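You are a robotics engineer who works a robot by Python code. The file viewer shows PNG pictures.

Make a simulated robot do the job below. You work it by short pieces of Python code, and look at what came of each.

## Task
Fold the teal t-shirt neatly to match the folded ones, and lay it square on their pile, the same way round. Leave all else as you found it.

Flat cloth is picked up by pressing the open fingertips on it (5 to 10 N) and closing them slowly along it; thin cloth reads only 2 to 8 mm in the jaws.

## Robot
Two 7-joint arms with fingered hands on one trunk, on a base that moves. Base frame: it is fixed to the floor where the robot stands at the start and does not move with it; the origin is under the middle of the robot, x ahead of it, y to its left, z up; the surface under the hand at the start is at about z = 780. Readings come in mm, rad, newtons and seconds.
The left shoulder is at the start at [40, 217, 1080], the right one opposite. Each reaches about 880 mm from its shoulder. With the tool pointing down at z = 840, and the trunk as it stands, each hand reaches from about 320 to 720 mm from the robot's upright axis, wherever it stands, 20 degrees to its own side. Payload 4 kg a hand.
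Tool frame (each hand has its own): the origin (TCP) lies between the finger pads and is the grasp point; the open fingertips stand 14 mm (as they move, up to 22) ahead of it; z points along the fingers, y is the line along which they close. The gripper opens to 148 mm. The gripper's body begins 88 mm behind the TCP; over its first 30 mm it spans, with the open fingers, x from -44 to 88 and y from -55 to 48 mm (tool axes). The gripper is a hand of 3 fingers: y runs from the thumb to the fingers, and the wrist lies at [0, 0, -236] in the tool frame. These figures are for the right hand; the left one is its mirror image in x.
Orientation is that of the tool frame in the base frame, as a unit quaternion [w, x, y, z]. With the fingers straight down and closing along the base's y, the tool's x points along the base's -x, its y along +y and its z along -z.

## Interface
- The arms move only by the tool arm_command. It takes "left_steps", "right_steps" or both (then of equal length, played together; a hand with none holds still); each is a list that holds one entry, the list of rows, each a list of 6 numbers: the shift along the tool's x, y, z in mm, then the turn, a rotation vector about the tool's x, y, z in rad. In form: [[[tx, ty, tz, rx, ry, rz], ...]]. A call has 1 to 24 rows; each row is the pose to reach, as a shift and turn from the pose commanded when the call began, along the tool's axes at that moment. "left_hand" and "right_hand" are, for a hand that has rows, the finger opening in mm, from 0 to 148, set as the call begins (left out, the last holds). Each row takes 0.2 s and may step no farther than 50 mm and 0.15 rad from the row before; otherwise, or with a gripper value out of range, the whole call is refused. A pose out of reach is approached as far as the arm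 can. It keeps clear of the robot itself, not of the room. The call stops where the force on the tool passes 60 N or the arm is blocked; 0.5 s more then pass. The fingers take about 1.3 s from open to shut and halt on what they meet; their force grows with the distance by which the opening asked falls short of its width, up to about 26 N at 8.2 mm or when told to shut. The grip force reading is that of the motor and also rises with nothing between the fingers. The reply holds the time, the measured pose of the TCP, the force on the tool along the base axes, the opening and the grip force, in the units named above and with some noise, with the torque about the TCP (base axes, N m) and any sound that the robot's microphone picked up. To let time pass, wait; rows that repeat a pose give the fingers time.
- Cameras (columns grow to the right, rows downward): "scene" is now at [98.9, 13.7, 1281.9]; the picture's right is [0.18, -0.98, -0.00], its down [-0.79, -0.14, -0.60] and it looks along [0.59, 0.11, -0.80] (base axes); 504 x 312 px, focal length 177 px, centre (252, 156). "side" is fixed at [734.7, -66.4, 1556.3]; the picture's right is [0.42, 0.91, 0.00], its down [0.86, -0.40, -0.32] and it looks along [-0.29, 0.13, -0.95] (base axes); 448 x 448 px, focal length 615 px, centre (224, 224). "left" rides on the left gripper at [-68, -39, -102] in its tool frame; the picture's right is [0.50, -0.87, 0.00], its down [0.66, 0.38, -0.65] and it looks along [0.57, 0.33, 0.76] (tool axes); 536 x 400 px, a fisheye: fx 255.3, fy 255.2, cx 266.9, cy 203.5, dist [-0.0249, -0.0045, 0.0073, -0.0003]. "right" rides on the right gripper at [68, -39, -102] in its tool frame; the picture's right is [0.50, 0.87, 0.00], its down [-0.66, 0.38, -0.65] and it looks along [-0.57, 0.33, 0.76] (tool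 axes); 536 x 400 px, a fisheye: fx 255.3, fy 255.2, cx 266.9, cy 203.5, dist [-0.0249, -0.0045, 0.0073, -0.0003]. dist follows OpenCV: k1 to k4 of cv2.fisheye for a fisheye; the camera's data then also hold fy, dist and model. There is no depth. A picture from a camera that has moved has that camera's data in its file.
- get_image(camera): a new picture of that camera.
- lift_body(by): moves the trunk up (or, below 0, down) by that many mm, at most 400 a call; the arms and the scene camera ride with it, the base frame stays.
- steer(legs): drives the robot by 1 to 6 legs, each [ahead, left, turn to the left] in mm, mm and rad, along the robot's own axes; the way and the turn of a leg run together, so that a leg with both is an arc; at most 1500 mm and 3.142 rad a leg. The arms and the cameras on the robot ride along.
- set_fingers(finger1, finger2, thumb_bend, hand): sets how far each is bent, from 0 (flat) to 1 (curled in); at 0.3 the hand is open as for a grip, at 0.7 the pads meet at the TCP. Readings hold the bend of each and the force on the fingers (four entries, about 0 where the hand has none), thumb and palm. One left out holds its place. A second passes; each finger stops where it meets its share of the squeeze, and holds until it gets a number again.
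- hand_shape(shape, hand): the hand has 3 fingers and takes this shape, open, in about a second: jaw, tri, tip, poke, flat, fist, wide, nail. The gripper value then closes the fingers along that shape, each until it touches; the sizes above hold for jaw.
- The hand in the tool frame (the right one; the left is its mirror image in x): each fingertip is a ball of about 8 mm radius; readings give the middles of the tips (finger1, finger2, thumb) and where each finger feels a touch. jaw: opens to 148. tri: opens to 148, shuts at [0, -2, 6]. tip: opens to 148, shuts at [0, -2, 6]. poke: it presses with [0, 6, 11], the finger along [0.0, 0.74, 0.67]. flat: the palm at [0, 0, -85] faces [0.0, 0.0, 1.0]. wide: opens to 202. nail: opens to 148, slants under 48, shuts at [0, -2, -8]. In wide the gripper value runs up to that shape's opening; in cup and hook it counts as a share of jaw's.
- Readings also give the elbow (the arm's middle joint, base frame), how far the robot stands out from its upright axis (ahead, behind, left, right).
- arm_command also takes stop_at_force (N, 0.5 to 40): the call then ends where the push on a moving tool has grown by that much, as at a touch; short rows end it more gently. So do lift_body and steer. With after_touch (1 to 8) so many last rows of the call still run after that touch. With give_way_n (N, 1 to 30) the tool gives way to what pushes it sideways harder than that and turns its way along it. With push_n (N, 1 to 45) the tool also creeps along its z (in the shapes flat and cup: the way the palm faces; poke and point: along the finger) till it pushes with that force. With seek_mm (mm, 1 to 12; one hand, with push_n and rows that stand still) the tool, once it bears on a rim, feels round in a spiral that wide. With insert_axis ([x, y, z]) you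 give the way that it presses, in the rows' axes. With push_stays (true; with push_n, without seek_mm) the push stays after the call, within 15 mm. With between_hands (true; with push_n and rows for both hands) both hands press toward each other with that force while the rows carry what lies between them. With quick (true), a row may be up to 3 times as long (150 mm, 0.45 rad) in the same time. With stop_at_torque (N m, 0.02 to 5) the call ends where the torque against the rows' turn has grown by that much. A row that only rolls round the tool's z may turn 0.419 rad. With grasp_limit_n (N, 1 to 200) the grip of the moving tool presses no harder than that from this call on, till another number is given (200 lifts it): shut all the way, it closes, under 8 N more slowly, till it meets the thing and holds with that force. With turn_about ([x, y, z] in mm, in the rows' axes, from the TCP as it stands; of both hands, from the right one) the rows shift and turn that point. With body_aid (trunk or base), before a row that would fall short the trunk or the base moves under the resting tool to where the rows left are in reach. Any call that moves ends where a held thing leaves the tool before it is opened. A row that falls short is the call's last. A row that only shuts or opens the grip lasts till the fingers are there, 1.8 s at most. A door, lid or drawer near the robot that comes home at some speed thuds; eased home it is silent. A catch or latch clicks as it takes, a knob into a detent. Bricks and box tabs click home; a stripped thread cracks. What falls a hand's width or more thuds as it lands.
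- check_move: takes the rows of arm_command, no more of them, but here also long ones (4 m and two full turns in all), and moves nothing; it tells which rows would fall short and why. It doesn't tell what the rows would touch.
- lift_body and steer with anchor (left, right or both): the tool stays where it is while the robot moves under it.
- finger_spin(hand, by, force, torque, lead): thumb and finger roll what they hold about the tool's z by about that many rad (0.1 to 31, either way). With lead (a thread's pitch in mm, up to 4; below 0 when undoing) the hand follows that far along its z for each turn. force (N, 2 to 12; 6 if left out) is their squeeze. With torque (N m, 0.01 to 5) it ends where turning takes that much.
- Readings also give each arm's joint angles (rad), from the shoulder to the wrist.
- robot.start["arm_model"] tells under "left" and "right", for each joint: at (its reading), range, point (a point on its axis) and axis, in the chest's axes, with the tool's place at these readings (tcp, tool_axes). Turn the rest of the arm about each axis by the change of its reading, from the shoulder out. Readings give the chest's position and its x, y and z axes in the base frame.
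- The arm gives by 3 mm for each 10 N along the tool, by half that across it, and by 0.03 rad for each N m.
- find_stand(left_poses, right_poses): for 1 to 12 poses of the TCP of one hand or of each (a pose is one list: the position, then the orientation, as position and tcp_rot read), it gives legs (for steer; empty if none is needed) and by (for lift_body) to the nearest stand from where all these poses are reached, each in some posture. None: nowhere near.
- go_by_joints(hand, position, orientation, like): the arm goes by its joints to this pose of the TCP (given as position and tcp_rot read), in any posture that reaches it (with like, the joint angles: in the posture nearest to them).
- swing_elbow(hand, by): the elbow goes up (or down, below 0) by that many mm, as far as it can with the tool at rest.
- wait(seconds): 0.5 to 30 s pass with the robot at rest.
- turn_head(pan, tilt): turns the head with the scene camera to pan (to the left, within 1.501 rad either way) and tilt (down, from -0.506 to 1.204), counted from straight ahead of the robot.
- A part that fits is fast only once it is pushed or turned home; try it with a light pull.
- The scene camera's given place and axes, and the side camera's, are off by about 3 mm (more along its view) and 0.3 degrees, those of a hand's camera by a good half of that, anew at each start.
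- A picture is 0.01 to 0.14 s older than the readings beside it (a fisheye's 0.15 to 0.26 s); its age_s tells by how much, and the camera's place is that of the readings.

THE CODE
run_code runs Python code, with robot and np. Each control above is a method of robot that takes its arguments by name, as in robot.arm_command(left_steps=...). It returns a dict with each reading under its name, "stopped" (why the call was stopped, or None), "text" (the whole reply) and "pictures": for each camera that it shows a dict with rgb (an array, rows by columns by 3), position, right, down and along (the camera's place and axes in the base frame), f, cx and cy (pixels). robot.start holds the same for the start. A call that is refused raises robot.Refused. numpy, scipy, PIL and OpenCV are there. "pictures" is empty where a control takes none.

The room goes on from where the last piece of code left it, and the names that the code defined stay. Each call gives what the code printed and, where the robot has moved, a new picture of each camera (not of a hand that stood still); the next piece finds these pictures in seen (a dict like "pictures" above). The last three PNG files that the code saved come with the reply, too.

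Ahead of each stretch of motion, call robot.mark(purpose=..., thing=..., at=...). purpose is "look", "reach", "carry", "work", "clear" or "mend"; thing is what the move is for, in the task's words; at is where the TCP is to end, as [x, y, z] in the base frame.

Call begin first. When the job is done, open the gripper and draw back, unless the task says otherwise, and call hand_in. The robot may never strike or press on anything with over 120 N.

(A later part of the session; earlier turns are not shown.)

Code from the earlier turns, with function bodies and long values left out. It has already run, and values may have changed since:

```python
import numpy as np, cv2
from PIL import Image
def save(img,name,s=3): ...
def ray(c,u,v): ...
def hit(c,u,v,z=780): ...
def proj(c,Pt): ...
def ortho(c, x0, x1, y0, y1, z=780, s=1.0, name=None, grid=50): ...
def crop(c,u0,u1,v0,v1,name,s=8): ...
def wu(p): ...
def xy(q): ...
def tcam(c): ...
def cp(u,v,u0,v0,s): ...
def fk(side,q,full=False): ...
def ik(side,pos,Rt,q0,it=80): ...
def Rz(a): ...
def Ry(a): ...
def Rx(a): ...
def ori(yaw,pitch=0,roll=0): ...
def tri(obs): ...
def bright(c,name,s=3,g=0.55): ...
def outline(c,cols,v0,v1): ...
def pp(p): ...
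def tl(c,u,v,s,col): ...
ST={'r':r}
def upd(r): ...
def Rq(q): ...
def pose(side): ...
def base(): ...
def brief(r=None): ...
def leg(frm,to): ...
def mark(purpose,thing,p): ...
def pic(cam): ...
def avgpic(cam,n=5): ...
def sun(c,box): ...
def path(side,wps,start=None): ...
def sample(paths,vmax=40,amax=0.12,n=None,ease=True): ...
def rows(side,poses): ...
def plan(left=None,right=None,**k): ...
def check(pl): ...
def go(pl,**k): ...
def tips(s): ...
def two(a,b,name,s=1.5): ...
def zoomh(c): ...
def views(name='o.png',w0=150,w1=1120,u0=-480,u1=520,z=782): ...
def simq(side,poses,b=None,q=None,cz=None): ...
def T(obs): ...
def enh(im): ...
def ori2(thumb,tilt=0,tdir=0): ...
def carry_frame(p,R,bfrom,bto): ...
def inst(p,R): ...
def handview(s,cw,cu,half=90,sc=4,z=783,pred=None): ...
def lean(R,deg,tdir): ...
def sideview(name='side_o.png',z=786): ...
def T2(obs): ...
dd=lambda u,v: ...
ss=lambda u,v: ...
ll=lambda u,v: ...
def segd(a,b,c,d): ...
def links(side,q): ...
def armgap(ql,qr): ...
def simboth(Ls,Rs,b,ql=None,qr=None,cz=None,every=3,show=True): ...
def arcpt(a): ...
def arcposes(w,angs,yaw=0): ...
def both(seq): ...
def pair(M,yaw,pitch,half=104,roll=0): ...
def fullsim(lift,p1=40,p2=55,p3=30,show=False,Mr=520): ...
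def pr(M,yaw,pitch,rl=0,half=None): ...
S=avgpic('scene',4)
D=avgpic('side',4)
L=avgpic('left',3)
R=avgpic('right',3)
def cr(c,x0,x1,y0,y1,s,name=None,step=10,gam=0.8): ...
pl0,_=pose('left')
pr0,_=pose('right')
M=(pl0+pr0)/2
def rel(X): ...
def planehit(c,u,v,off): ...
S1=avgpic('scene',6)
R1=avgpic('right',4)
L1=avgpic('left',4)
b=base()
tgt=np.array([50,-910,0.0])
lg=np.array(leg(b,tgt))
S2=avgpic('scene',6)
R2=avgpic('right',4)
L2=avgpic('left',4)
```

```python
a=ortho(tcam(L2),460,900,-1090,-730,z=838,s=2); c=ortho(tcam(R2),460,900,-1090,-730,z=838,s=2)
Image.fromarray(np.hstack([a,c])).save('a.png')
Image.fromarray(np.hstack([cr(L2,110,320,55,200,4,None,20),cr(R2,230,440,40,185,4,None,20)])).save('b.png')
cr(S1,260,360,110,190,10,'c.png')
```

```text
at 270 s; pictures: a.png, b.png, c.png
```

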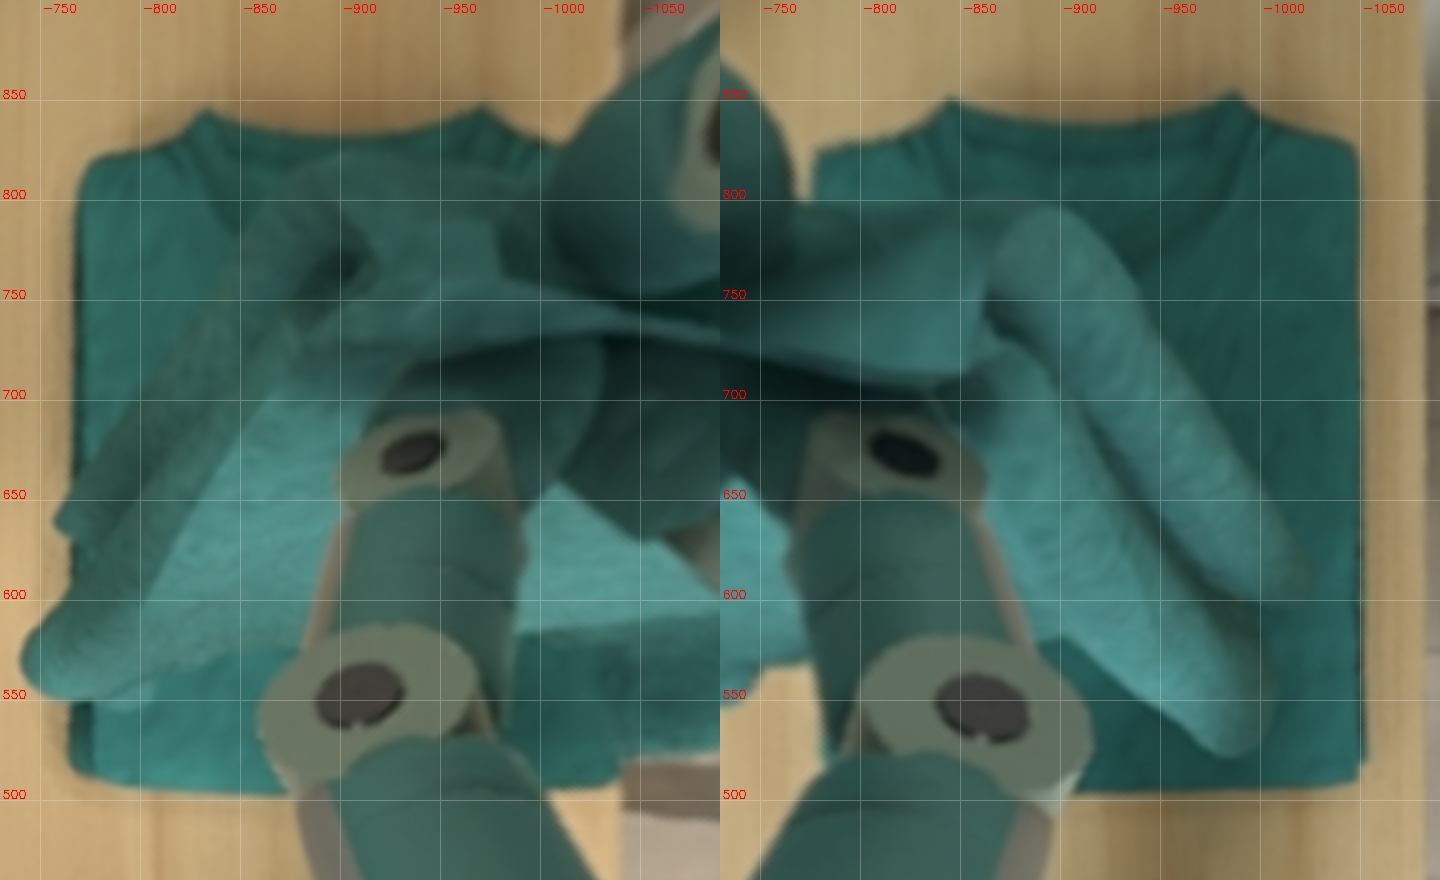

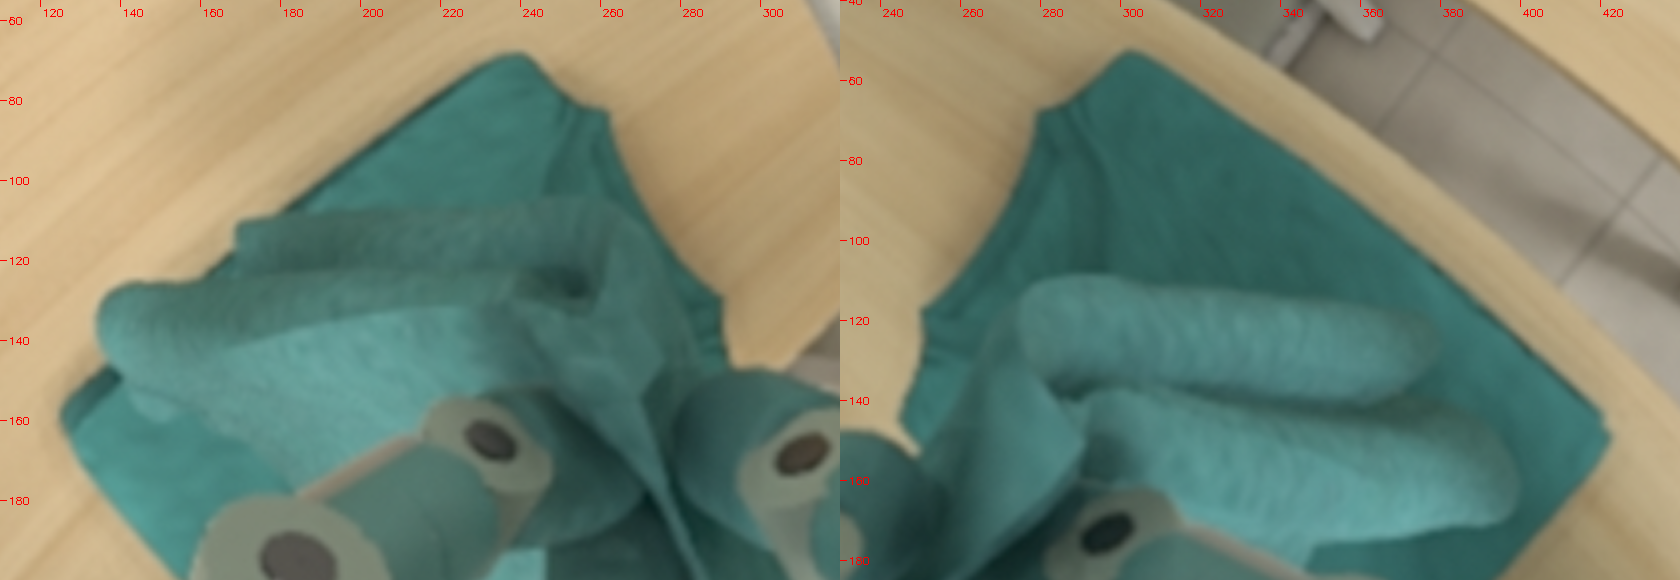

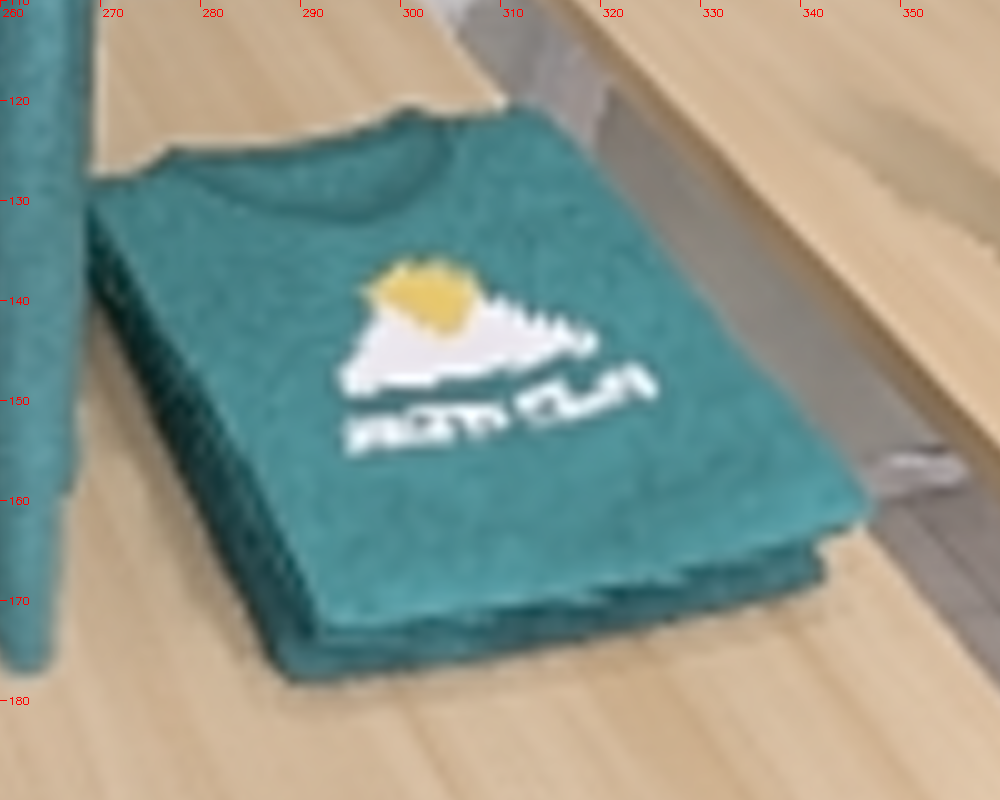

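```python
UC=-909.5; b=base()
ql0=ST['r']['left_joint angles']; qr0=ST['r']['right_joint angles']
def test(dz,pf,p3,show=False):
    Ls=[];Rs=[]
    for t in np.linspace(0,1,10):
        l,r_=pair([571+(885-571)*t,-890+(UC+890)*t,1231],90,40+(pf-40)*t,105); Ls.append(l);Rs.append(r_)
    ql,qr,e,g=simboth(Ls,Rs,b,ql0,qr0,cz=1212,show=show); o=[round(e),round(g)]
    Ls=[];Rs=[]
    for t in np.linspace(0,1,16):
        l,r_=pair([885-(885-513)*t,UC,862+(1231+dz-862)*(1-t)],90,pf+(p3-pf)*t,105); Ls.append(l);Rs.append(r_)
    for t in np.linspace(0,1,4)[1:]:
        l,r_=pair([513-45*t,UC,862+10*t],90,p3,105); Ls.append(l);Rs.append(r_)
    ql,qr,e,g=simboth(Ls,Rs,b,ql,qr,cz=1212+dz,show=show); o+=[round(e),round(g)]
    return o,ql.round(2),qr.round(2),fk('left',ql,True)[2].round(0)[[3,5]]
for dz in (-70,):
    for p3 in (25,30,35,40,45):
        print(dz,p3,test(dz,60,p3))
test(-70,60,38,True)
```

```text
-70 25 ([0, 210, 0, 210], array([ 1.47,  0.49, -1.69,  2.33, -2.83,  2.  ,  1.19]), array([ 1.72,  0.54, -2.  ,  2.38, -2.65,  1.65,  1.45]), array([[369., 363., -35.],
       [321.,  88., -56.]]))
-70 30 ([0, 210, 0, 210], array([ 1.64,  0.43, -1.94,  2.39, -2.83,  1.84,  1.47]), array([ 1.72,  0.52, -2.04,  2.43, -2.81,  1.72,  1.52]), array([[378., 344.,  17.],
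       [302.,  88., -66.]]))
-70 35 ([0, 210, 3, 206], array([ 1.91,  0.23, -2.31,  2.43, -2.83,  1.56,  1.95]), array([ 2.03,  0.22, -2.48,  2.46, -2.83,  1.37,  2.1 ]), array([[381., 279., 103.],
       [285.,  88., -77.]]))
-70 40 ([0, 210, 20, 180], array([ 2.09, -0.04, -2.54,  2.44, -2.83,  1.37,  2.36]), array([ 2.06,  0.11, -2.53,  2.41, -2.82,  1.35,  2.2 ]), array([[363., 185., 161.],
       [276.,  77., -81.]]))
-70 45 ([0, 210, 36, 143], array([ 2.06, -0.11, -2.54,  2.39, -2.83,  1.45,  2.37]), array([ 2.03,  0.04, -2.53,  2.36, -2.83,  1.43,  2.22]), array([[364., 158., 151.],
       [276.,  59., -94.]]))
0 [ 571. -785. 1231.] L [ 2.01  0.54 -1.45  2.   -2.45  2.02  0.76] 0 R [ 2.24  0.51 -1.76  1.99 -2.18  1.67  0.98] 0 gap 210
3 [ 676. -792. 1231.] L [ 1.91  0.47 -1.49  1.71 -2.57  1.81  0.67] 0 R [ 2.13  0.47 -1.81  1.71 -2.29  1.5   0.88] 0 gap 210
6 [ 780. -798. 1231.] L [ 1.81  0.34 -1.46  1.33 -2.64  1.55  0.58] 0 R [ 1.99  0.37 -1.8   1.35 -2.34  1.29  0.77] 0 gap 210
9 [ 885. -804. 1231.] L [ 1.73  0.09 -1.36  0.69 -2.6   1.16  0.41] 0 R [ 1.84  0.16 -1.71  0.75 -2.26  1.    0.54] 0 gap 210
9 [ 885. -804. 1231.] L [ 1.73  0.09 -1.36  0.69 -2.6   1.16  0.41] 0 R [ 1.84  0.16 -1.71  0.75 -2.26  1.    0.54] 0 gap 210
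0 [ 885. -804. 1161.] L [ 1.73  0.09 -1.36  0.69 -2.6   1.16  0.41] 0 R [ 1.84  0.16 -1.71  0.75 -2.26  1.    0.54] 0 gap 210
3 [ 811. -804. 1101.] L [ 1.68  0.31 -1.46  1.27 -2.74  1.42  0.66] 0 R [ 1.87  0.37 -1.82  1.31 -2.46  1.17  0.87] 0 gap 210
6 [ 736. -804. 1041.] L [ 1.64  0.42 -1.53  1.63 -2.82  1.59  0.82] 0 R [ 1.86  0.47 -1.88  1.66 -2.59  1.31  1.07] 0 gap 210
9 [ 662. -804.  982.] L [ 1.68  0.48 -1.72  1.91 -2.83  1.65  1.07] 0 R [ 1.83  0.52 -1.94  1.94 -2.71  1.44  1.23] 0 gap 210
12 [ 587. -804.  922.] L [ 1.77  0.44 -1.99  2.13 -2.83  1.61  1.41] 0 R [ 1.84  0.51 -2.09  2.17 -2.81  1.5   1.47] 0 gap 210
15 [ 513. -804.  862.] L [ 2.02  0.09 -2.54  2.3  -2.83  1.27  2.21] 0 R [ 2.02  0.22 -2.52  2.32 -2.83  1.27  2.09] 5 gap 204
18 [ 468. -804.  872.] L [ 2.07  0.01 -2.52  2.44 -2.83  1.36  2.32] 3 R [ 2.04  0.15 -2.52  2.41 -2.83  1.34  2.17] 17 gap 191
18 [ 468. -804.  872.] L [ 2.07  0.01 -2.52  2.44 -2.83  1.36  2.32] 3 R [ 2.04  0.15 -2.52  2.41 -2.83  1.34  2.17] 17 gap 191
at 270 s; pictures: none, as the robot has not moved
```

```python
W=[pair([730,-902,1231],90,50,105.5),pair([882,UC,1231],90,60,105.5)]
pl=plan(left=[w[0] for w in W],right=[w[1] for w in W],vmax=26,amax=0.08)
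check(pl)
mark('carry','folded teal t-shirt',W[-1][0][0])
r=go(pl)
S=avgpic('scene',3); L=pic('left'); R=pic('right')
cr(S,150,320,40,220,5,'a.png')
save(np.hstack([L['rgb'],R['rgb']]),'c.png',1.5)
```

```text
15 rows: every row is in reach
left fingertips at the last pose, as now bent (base frame): [[984.0, -679.0, 1227.0], [984.0, -688.0, 1226.0], [993.0, -684.0, 1243.0]]
right fingertips at the last pose, as now bent (base frame): [[1008.0, -896.0, 1227.0], [1009.0, -886.0, 1227.0], [1019.0, -893.0, 1243.0]]
t 274.9 stopped None base [ 4.75900e+01 -8.92437e+02 -2.00000e-03] chest z 1210.8
  left [ 882.8 -805.2 1229.9] zax [ 0.87  0.   -0.5 ] F [-0.2, -0.9, 0.0] w 2.5 g 18.4 ff [0.0, 0.0, 0.0, 0.1, 0.1, 0.0] q [ 1.78  0.16 -1.51  0.85 -2.53  1.18  0.54]
  right [  881.9 -1015.8  1230.5] zax [ 0.87  0.   -0.5 ] F [-0.2, 1.7, -0.1] w 4.3 g 17.8 ff [0.1, 0.0, 0.1, 0.0, 0.0, 0.0] q [ 1.87  0.24 -1.72  0.92 -2.34  1.06  0.62]
  >> ["left joints allow a turn about the tool's z of: [3.84, -2.618]", "right joints allow a turn about the tool's z of: [2.618, -3.84]"]
at 276 s; pictures: scene, right, left, side, a.png, c.png
```

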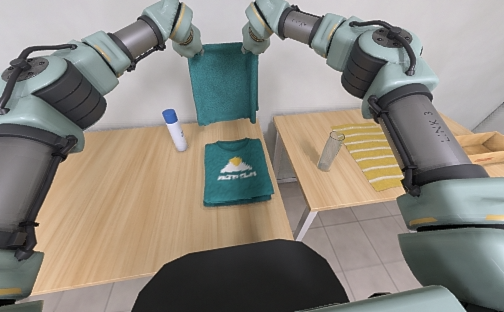

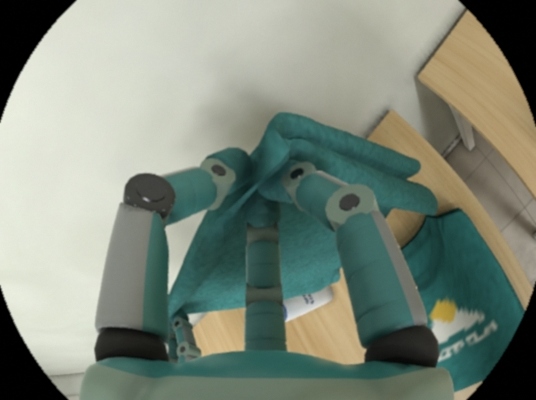

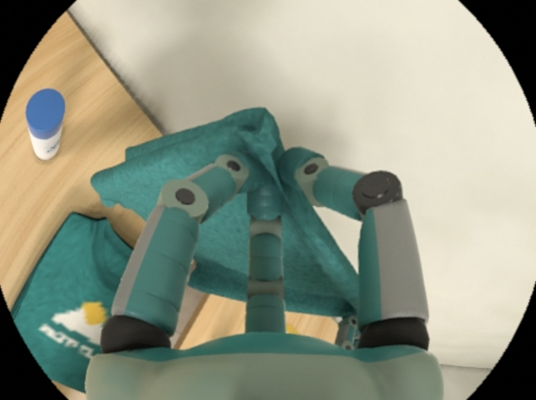

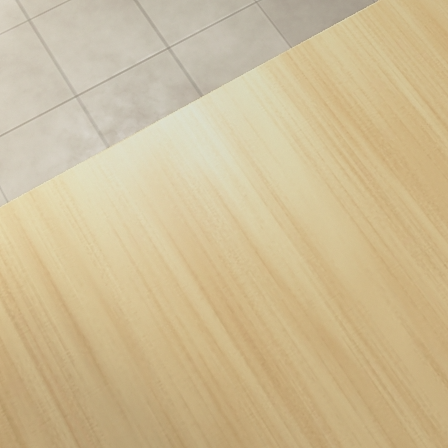

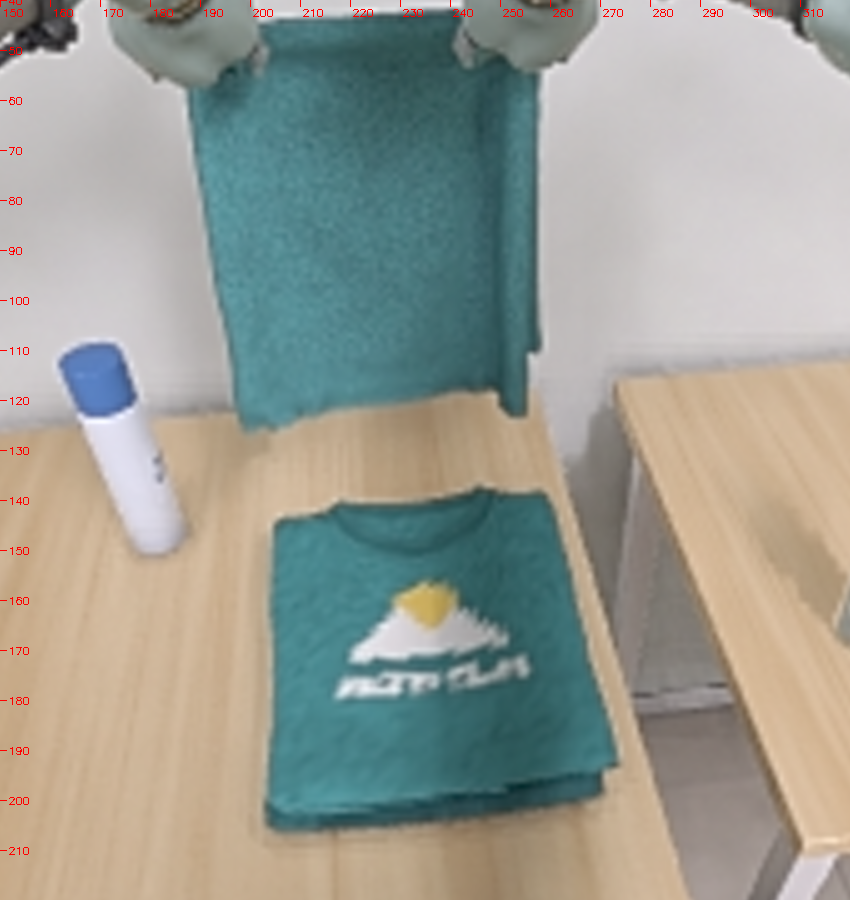

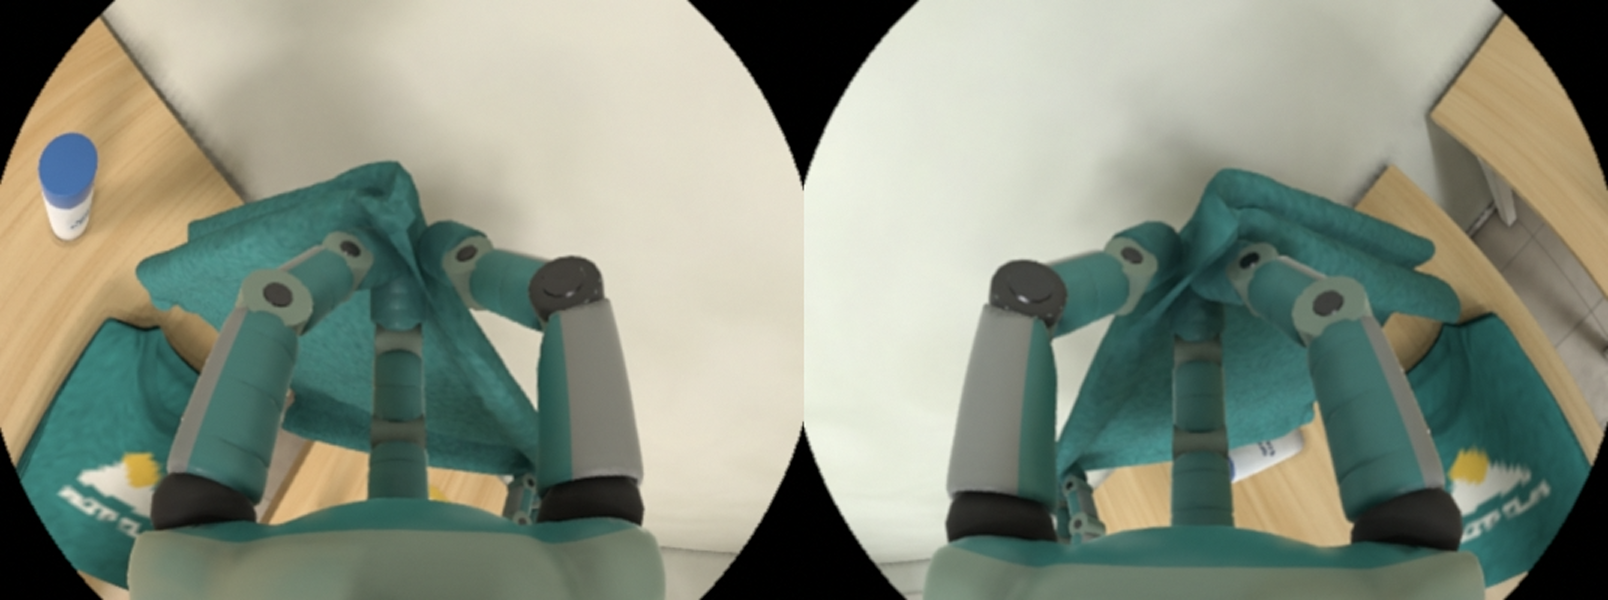

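```python
S3,L3,R3=S,L,R
M=(pose('left')[0]+pose('right')[0])/2
for n,o in [('hemR',[(S,253,123),(R,435,210)]),('hemL',[(S,199,126),(L,94,186)]),
            ('shR',[(R,419,168),(S,257,110)])]:
    X,res=T2(o); print(n,X,(X-M).round(0),res)
ortho(tcam(S),440,940,-1160,-660,z=836,s=2,name='b.png')
PILE=avgpic('scene',6)
```

```text
hemR [  853. -1019.   920.] [ -29. -109. -310.] [[1.0, 0.2], [-2.7, 1.3]]
hemL [ 872. -763.  920.] [ -10.  147. -310.] [[1.0, -0.4], [-2.8, -1.5]]
shR [  908. -1046.   956.] [  26. -136. -274.] [[-2.2, 1.2], [0.7, 0.2]]
at 276 s; pictures: b.png
```

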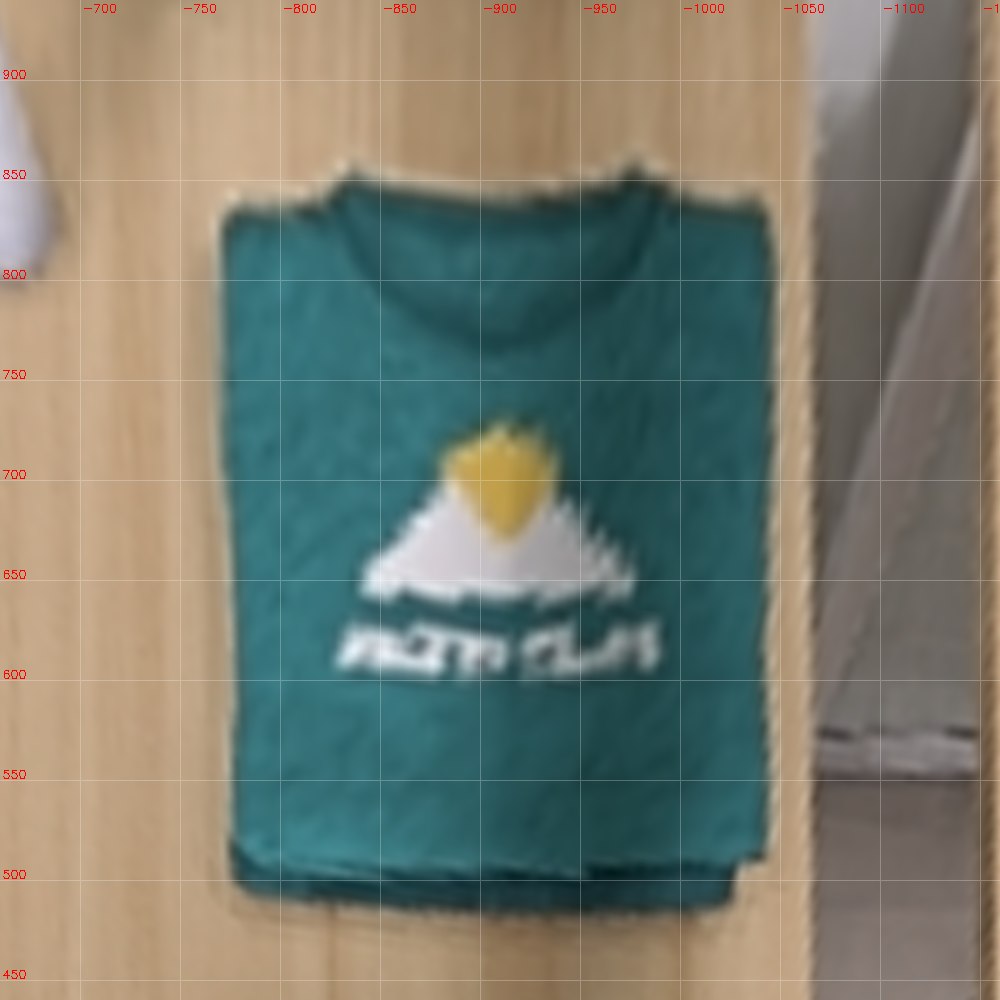

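```python
mark('carry','folded teal t-shirt',[882,UC+105,1150])
r=upd(robot.lift_body(by=-80)); brief()
def arc(t): return pair([882-(882-516)*t,UC,1150-(1150-864)*t],90,60-30*t,105.5)
W=[arc(t) for t in (0.2,0.45,0.7)]
pl=plan(left=[w[0] for w in W],right=[w[1] for w in W],vmax=19,amax=0.08)
check(pl)
mark('carry','folded teal t-shirt',W[-1][0][0])
r=go(pl)
S=avgpic('scene',3); L=pic('left'); R=pic('right')
cr(S,150,320,60,240,5,'a.png')
save(np.hstack([L['rgb'],R['rgb']]),'c.png',1.5)
```

```text
t 277.6 stopped None base [ 4.75900e+01 -8.92437e+02 -2.00000e-03] chest z 1131.2
  left [ 881.2 -804.6 1153.6] zax [ 0.87 -0.   -0.5 ] F [-0.1, -1.4, -0.7] w 2.5 g 17.7 ff [0.0, 0.0, 0.1, 0.1, 0.0, 0.1] q [ 1.79  0.16 -1.51  0.86 -2.53  1.18  0.54]
  right [  881.1 -1015.8  1153.3] zax [ 0.87  0.   -0.5 ] F [-0.9, 1.0, 0.4] w 4.3 g 18.1 ff [0.1, 0.0, 0.0, 0.0, 0.0, 0.1] q [ 1.88  0.24 -1.74  0.92 -2.32  1.05  0.63]
20 rows: every row is in reach
left fingertips at the last pose, as now bent (base frame): [[729.0, -710.0, 941.0], [729.0, -720.0, 941.0], [743.0, -714.0, 953.0]]
right fingertips at the last pose, as now bent (base frame): [[752.0, -927.0, 943.0], [753.0, -916.0, 942.0], [768.0, -923.0, 953.0]]
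t 283.5 stopped None base [ 4.75900e+01 -8.92437e+02 -2.00000e-03] chest z 1131.5
  left [ 626.7 -802.9  946.2] zax [ 0.63  0.   -0.78] F [0.7, -0.2, -0.8] w 3.0 g 18.2 ff [0.0, 0.0, 0.1, 0.0, 0.0, 0.1] q [ 1.68  0.49 -1.71  2.   -2.74  1.73  1.06]
  right [  625.2 -1014.6   946.5] zax [ 0.63  0.   -0.78] F [1.2, 0.8, -0.9] w 4.3 g 17.3 ff [0.0, 0.1, 0.0, 0.1, 0.1, 0.1] q [ 1.85  0.55 -1.94  2.05 -2.61  1.5   1.23]
  >> ["left joints allow a turn about the tool's z of: [4.887, -2.094]", "right joints allow a turn about the tool's z of: [2.094, -4.887]"]
at 284 s; pictures: scene, right, left, side, a.png, c.png
```

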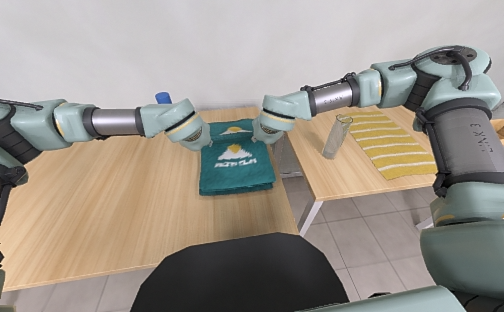

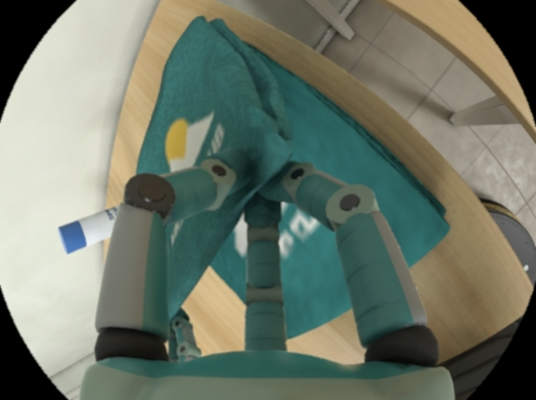

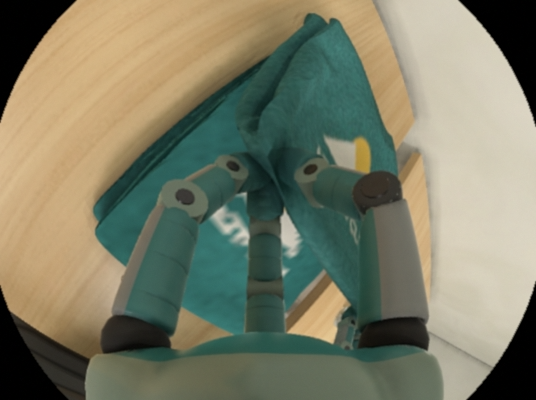

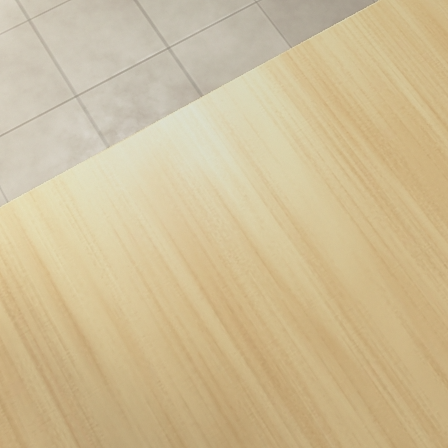

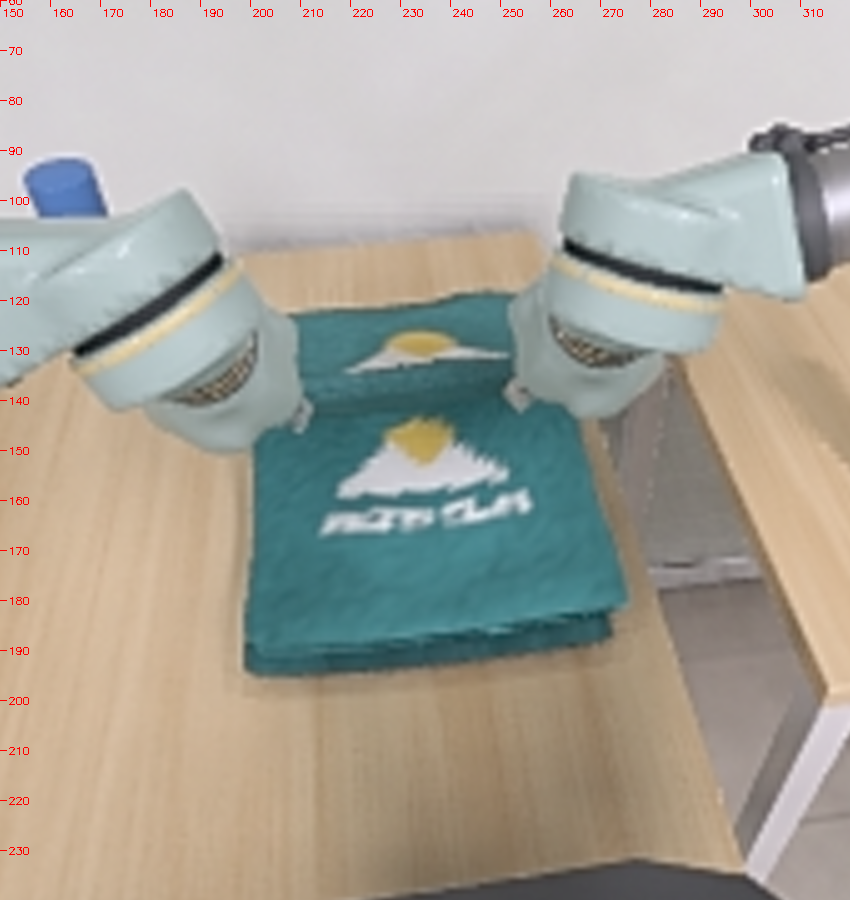

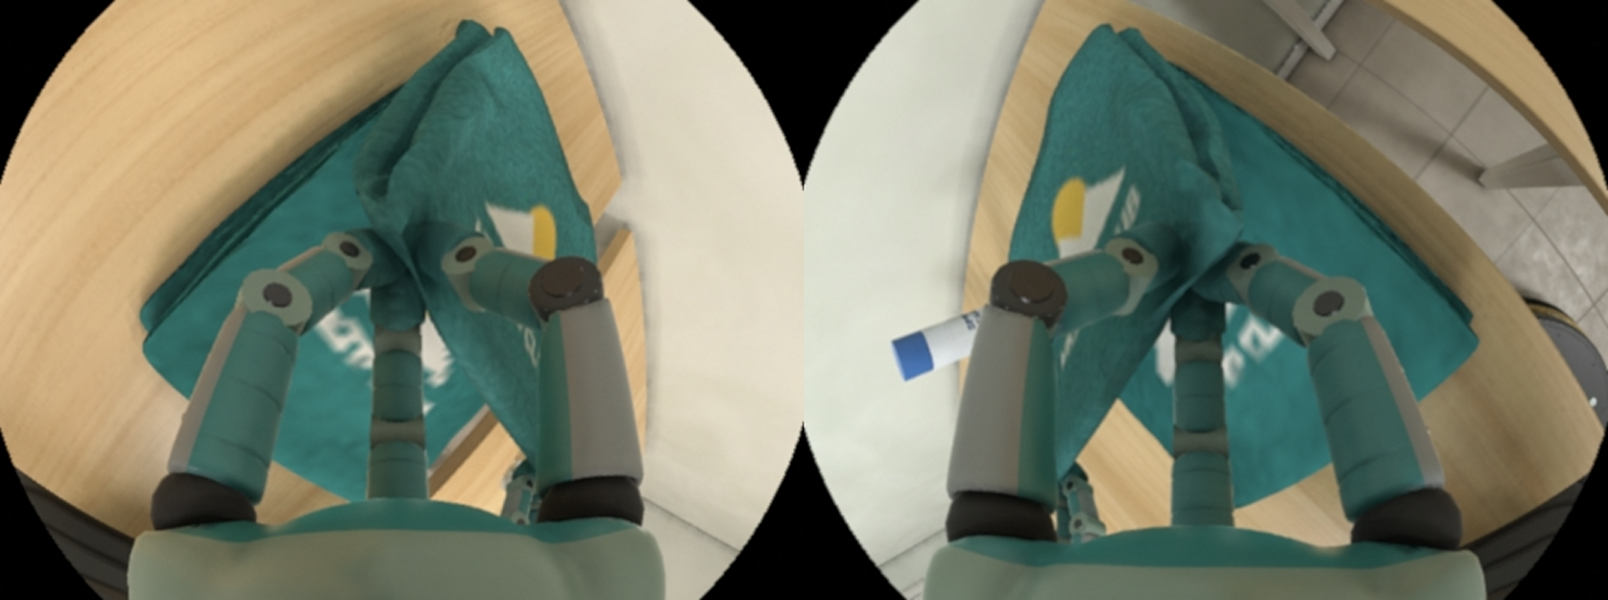

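```python
ortho(tcam(S),440,980,-1160,-660,z=850,s=2,name='a.png')
a=ortho(tcam(L),600,980,-1000,-680,z=840,s=2.2); c=ortho(tcam(R),600,980,-1130,-810,z=840,s=2.2)
Image.fromarray(np.hstack([a,c])).save('b.png')
print(T2([(S,233.5,128.3),(R,177,137)]), T2([(S,233.5,128.3),(L,363,157)]))
```

```text
(array([ 785., -919.,  866.]), [[0.4, 1.1], [-4.1, -0.4]]) (array([ 770., -916.,  877.]), [[-0.1, 1.2], [4.2, -0.4]])
at 284 s; pictures: a.png, b.png
```

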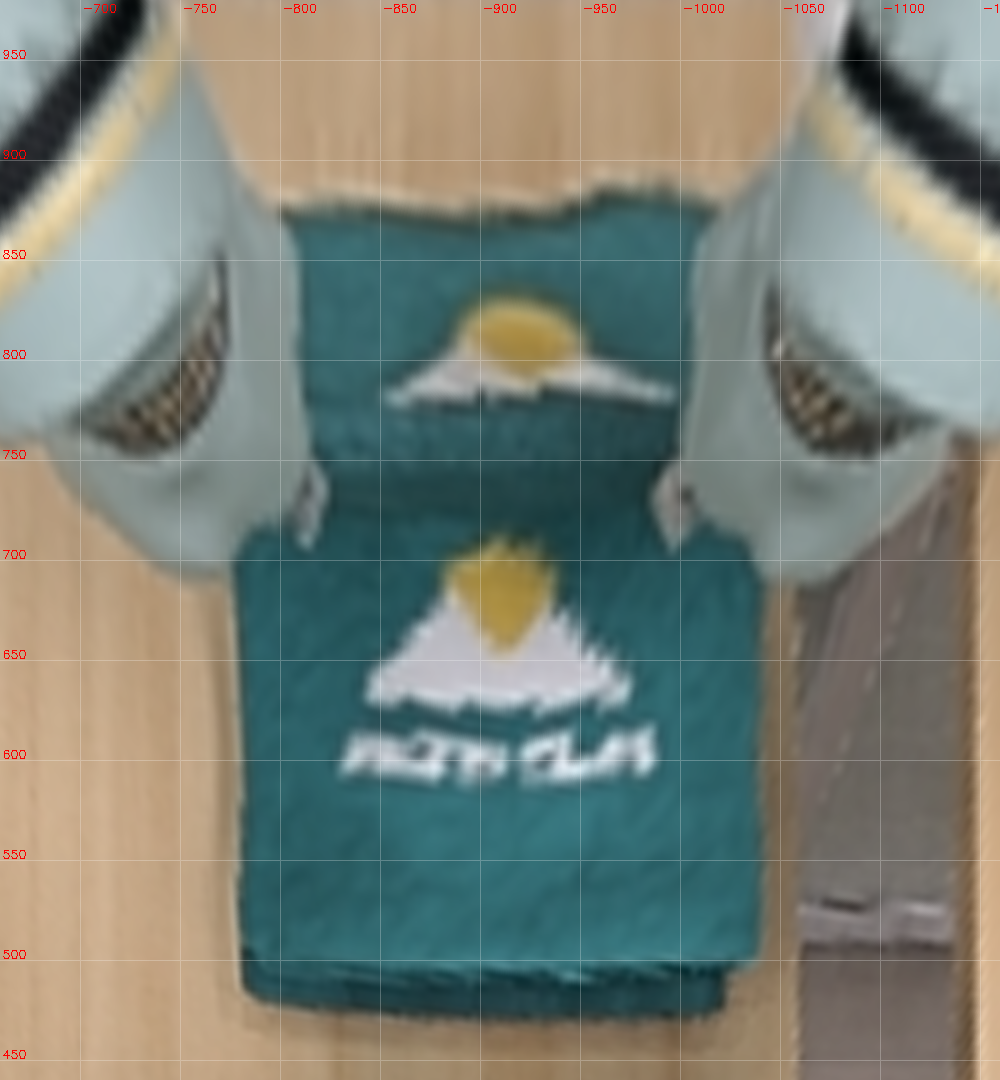

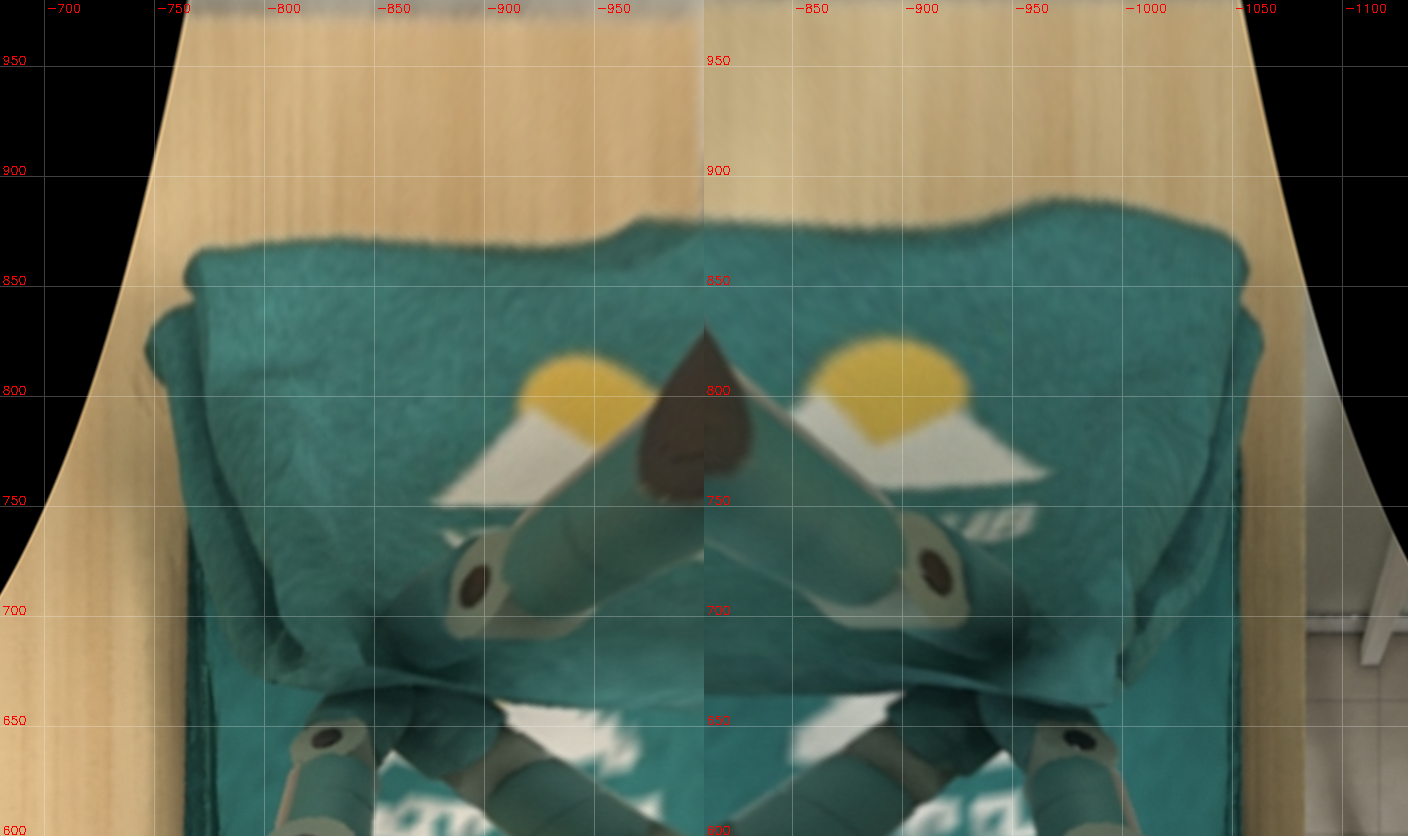

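```python
W=[pair([575,UC,905],90,35,105.5),pair([532,UC,876],90,31,105.5)]
pl=plan(left=[w[0] for w in W],right=[w[1] for w in W],vmax=15,amax=0.08)
check(pl)
mark('carry','folded teal t-shirt',W[-1][0][0])
r=go(pl)
S=avgpic('scene',4); L=avgpic('left',2); R=avgpic('right',2)
ortho(tcam(S),440,940,-1160,-660,z=855,s=2,name='a.png')
a=ortho(tcam(L),460,920,-1000,-680,z=845,s=2.2); c=ortho(tcam(R),460,920,-1130,-810,z=845,s=2.2)
Image.fromarray(np.hstack([a,c])).save('b.png')
save(np.hstack([L['rgb'],R['rgb']]),'c.png',1.5)
```

```text
10 rows: every row is in reach
left fingertips at the last pose, as now bent (base frame): [[634.0, -724.0, 870.0], [635.0, -734.0, 870.0], [649.0, -728.0, 880.0]]
right fingertips at the last pose, as now bent (base frame): [[659.0, -939.0, 872.0], [659.0, -929.0, 870.0], [676.0, -935.0, 881.0]]
t 286.2 stopped None base [ 4.75900e+01 -8.92437e+02 -2.00000e-03] chest z 1133.5
  left [ 533.8 -804.9  877. ] zax [ 0.52  0.   -0.86] F [1.1, 0.0, 0.2] w 3.0 g 17.7 ff [0.0, 0.0, 0.1, 0.0, 0.1, 0.0] q [ 1.59  0.48 -1.79  2.23 -2.8   1.83  1.24]
  right [  532.1 -1012.8   877.1] zax [ 0.52  0.   -0.86] F [0.1, 0.5, -1.2] w 4.4 g 17.8 ff [0.1, 0.0, 0.0, 0.0, 0.0, 0.0] q [ 1.74  0.55 -1.98  2.28 -2.71  1.62  1.39]
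  >> ["left joints allow a turn about the tool's z of: [5.061, -1.745]", "right joints allow a turn about the tool's z of: [1.92, -5.061]"]
at 286 s; pictures: scene, right, left, side, a.png, b.png, c.png
```

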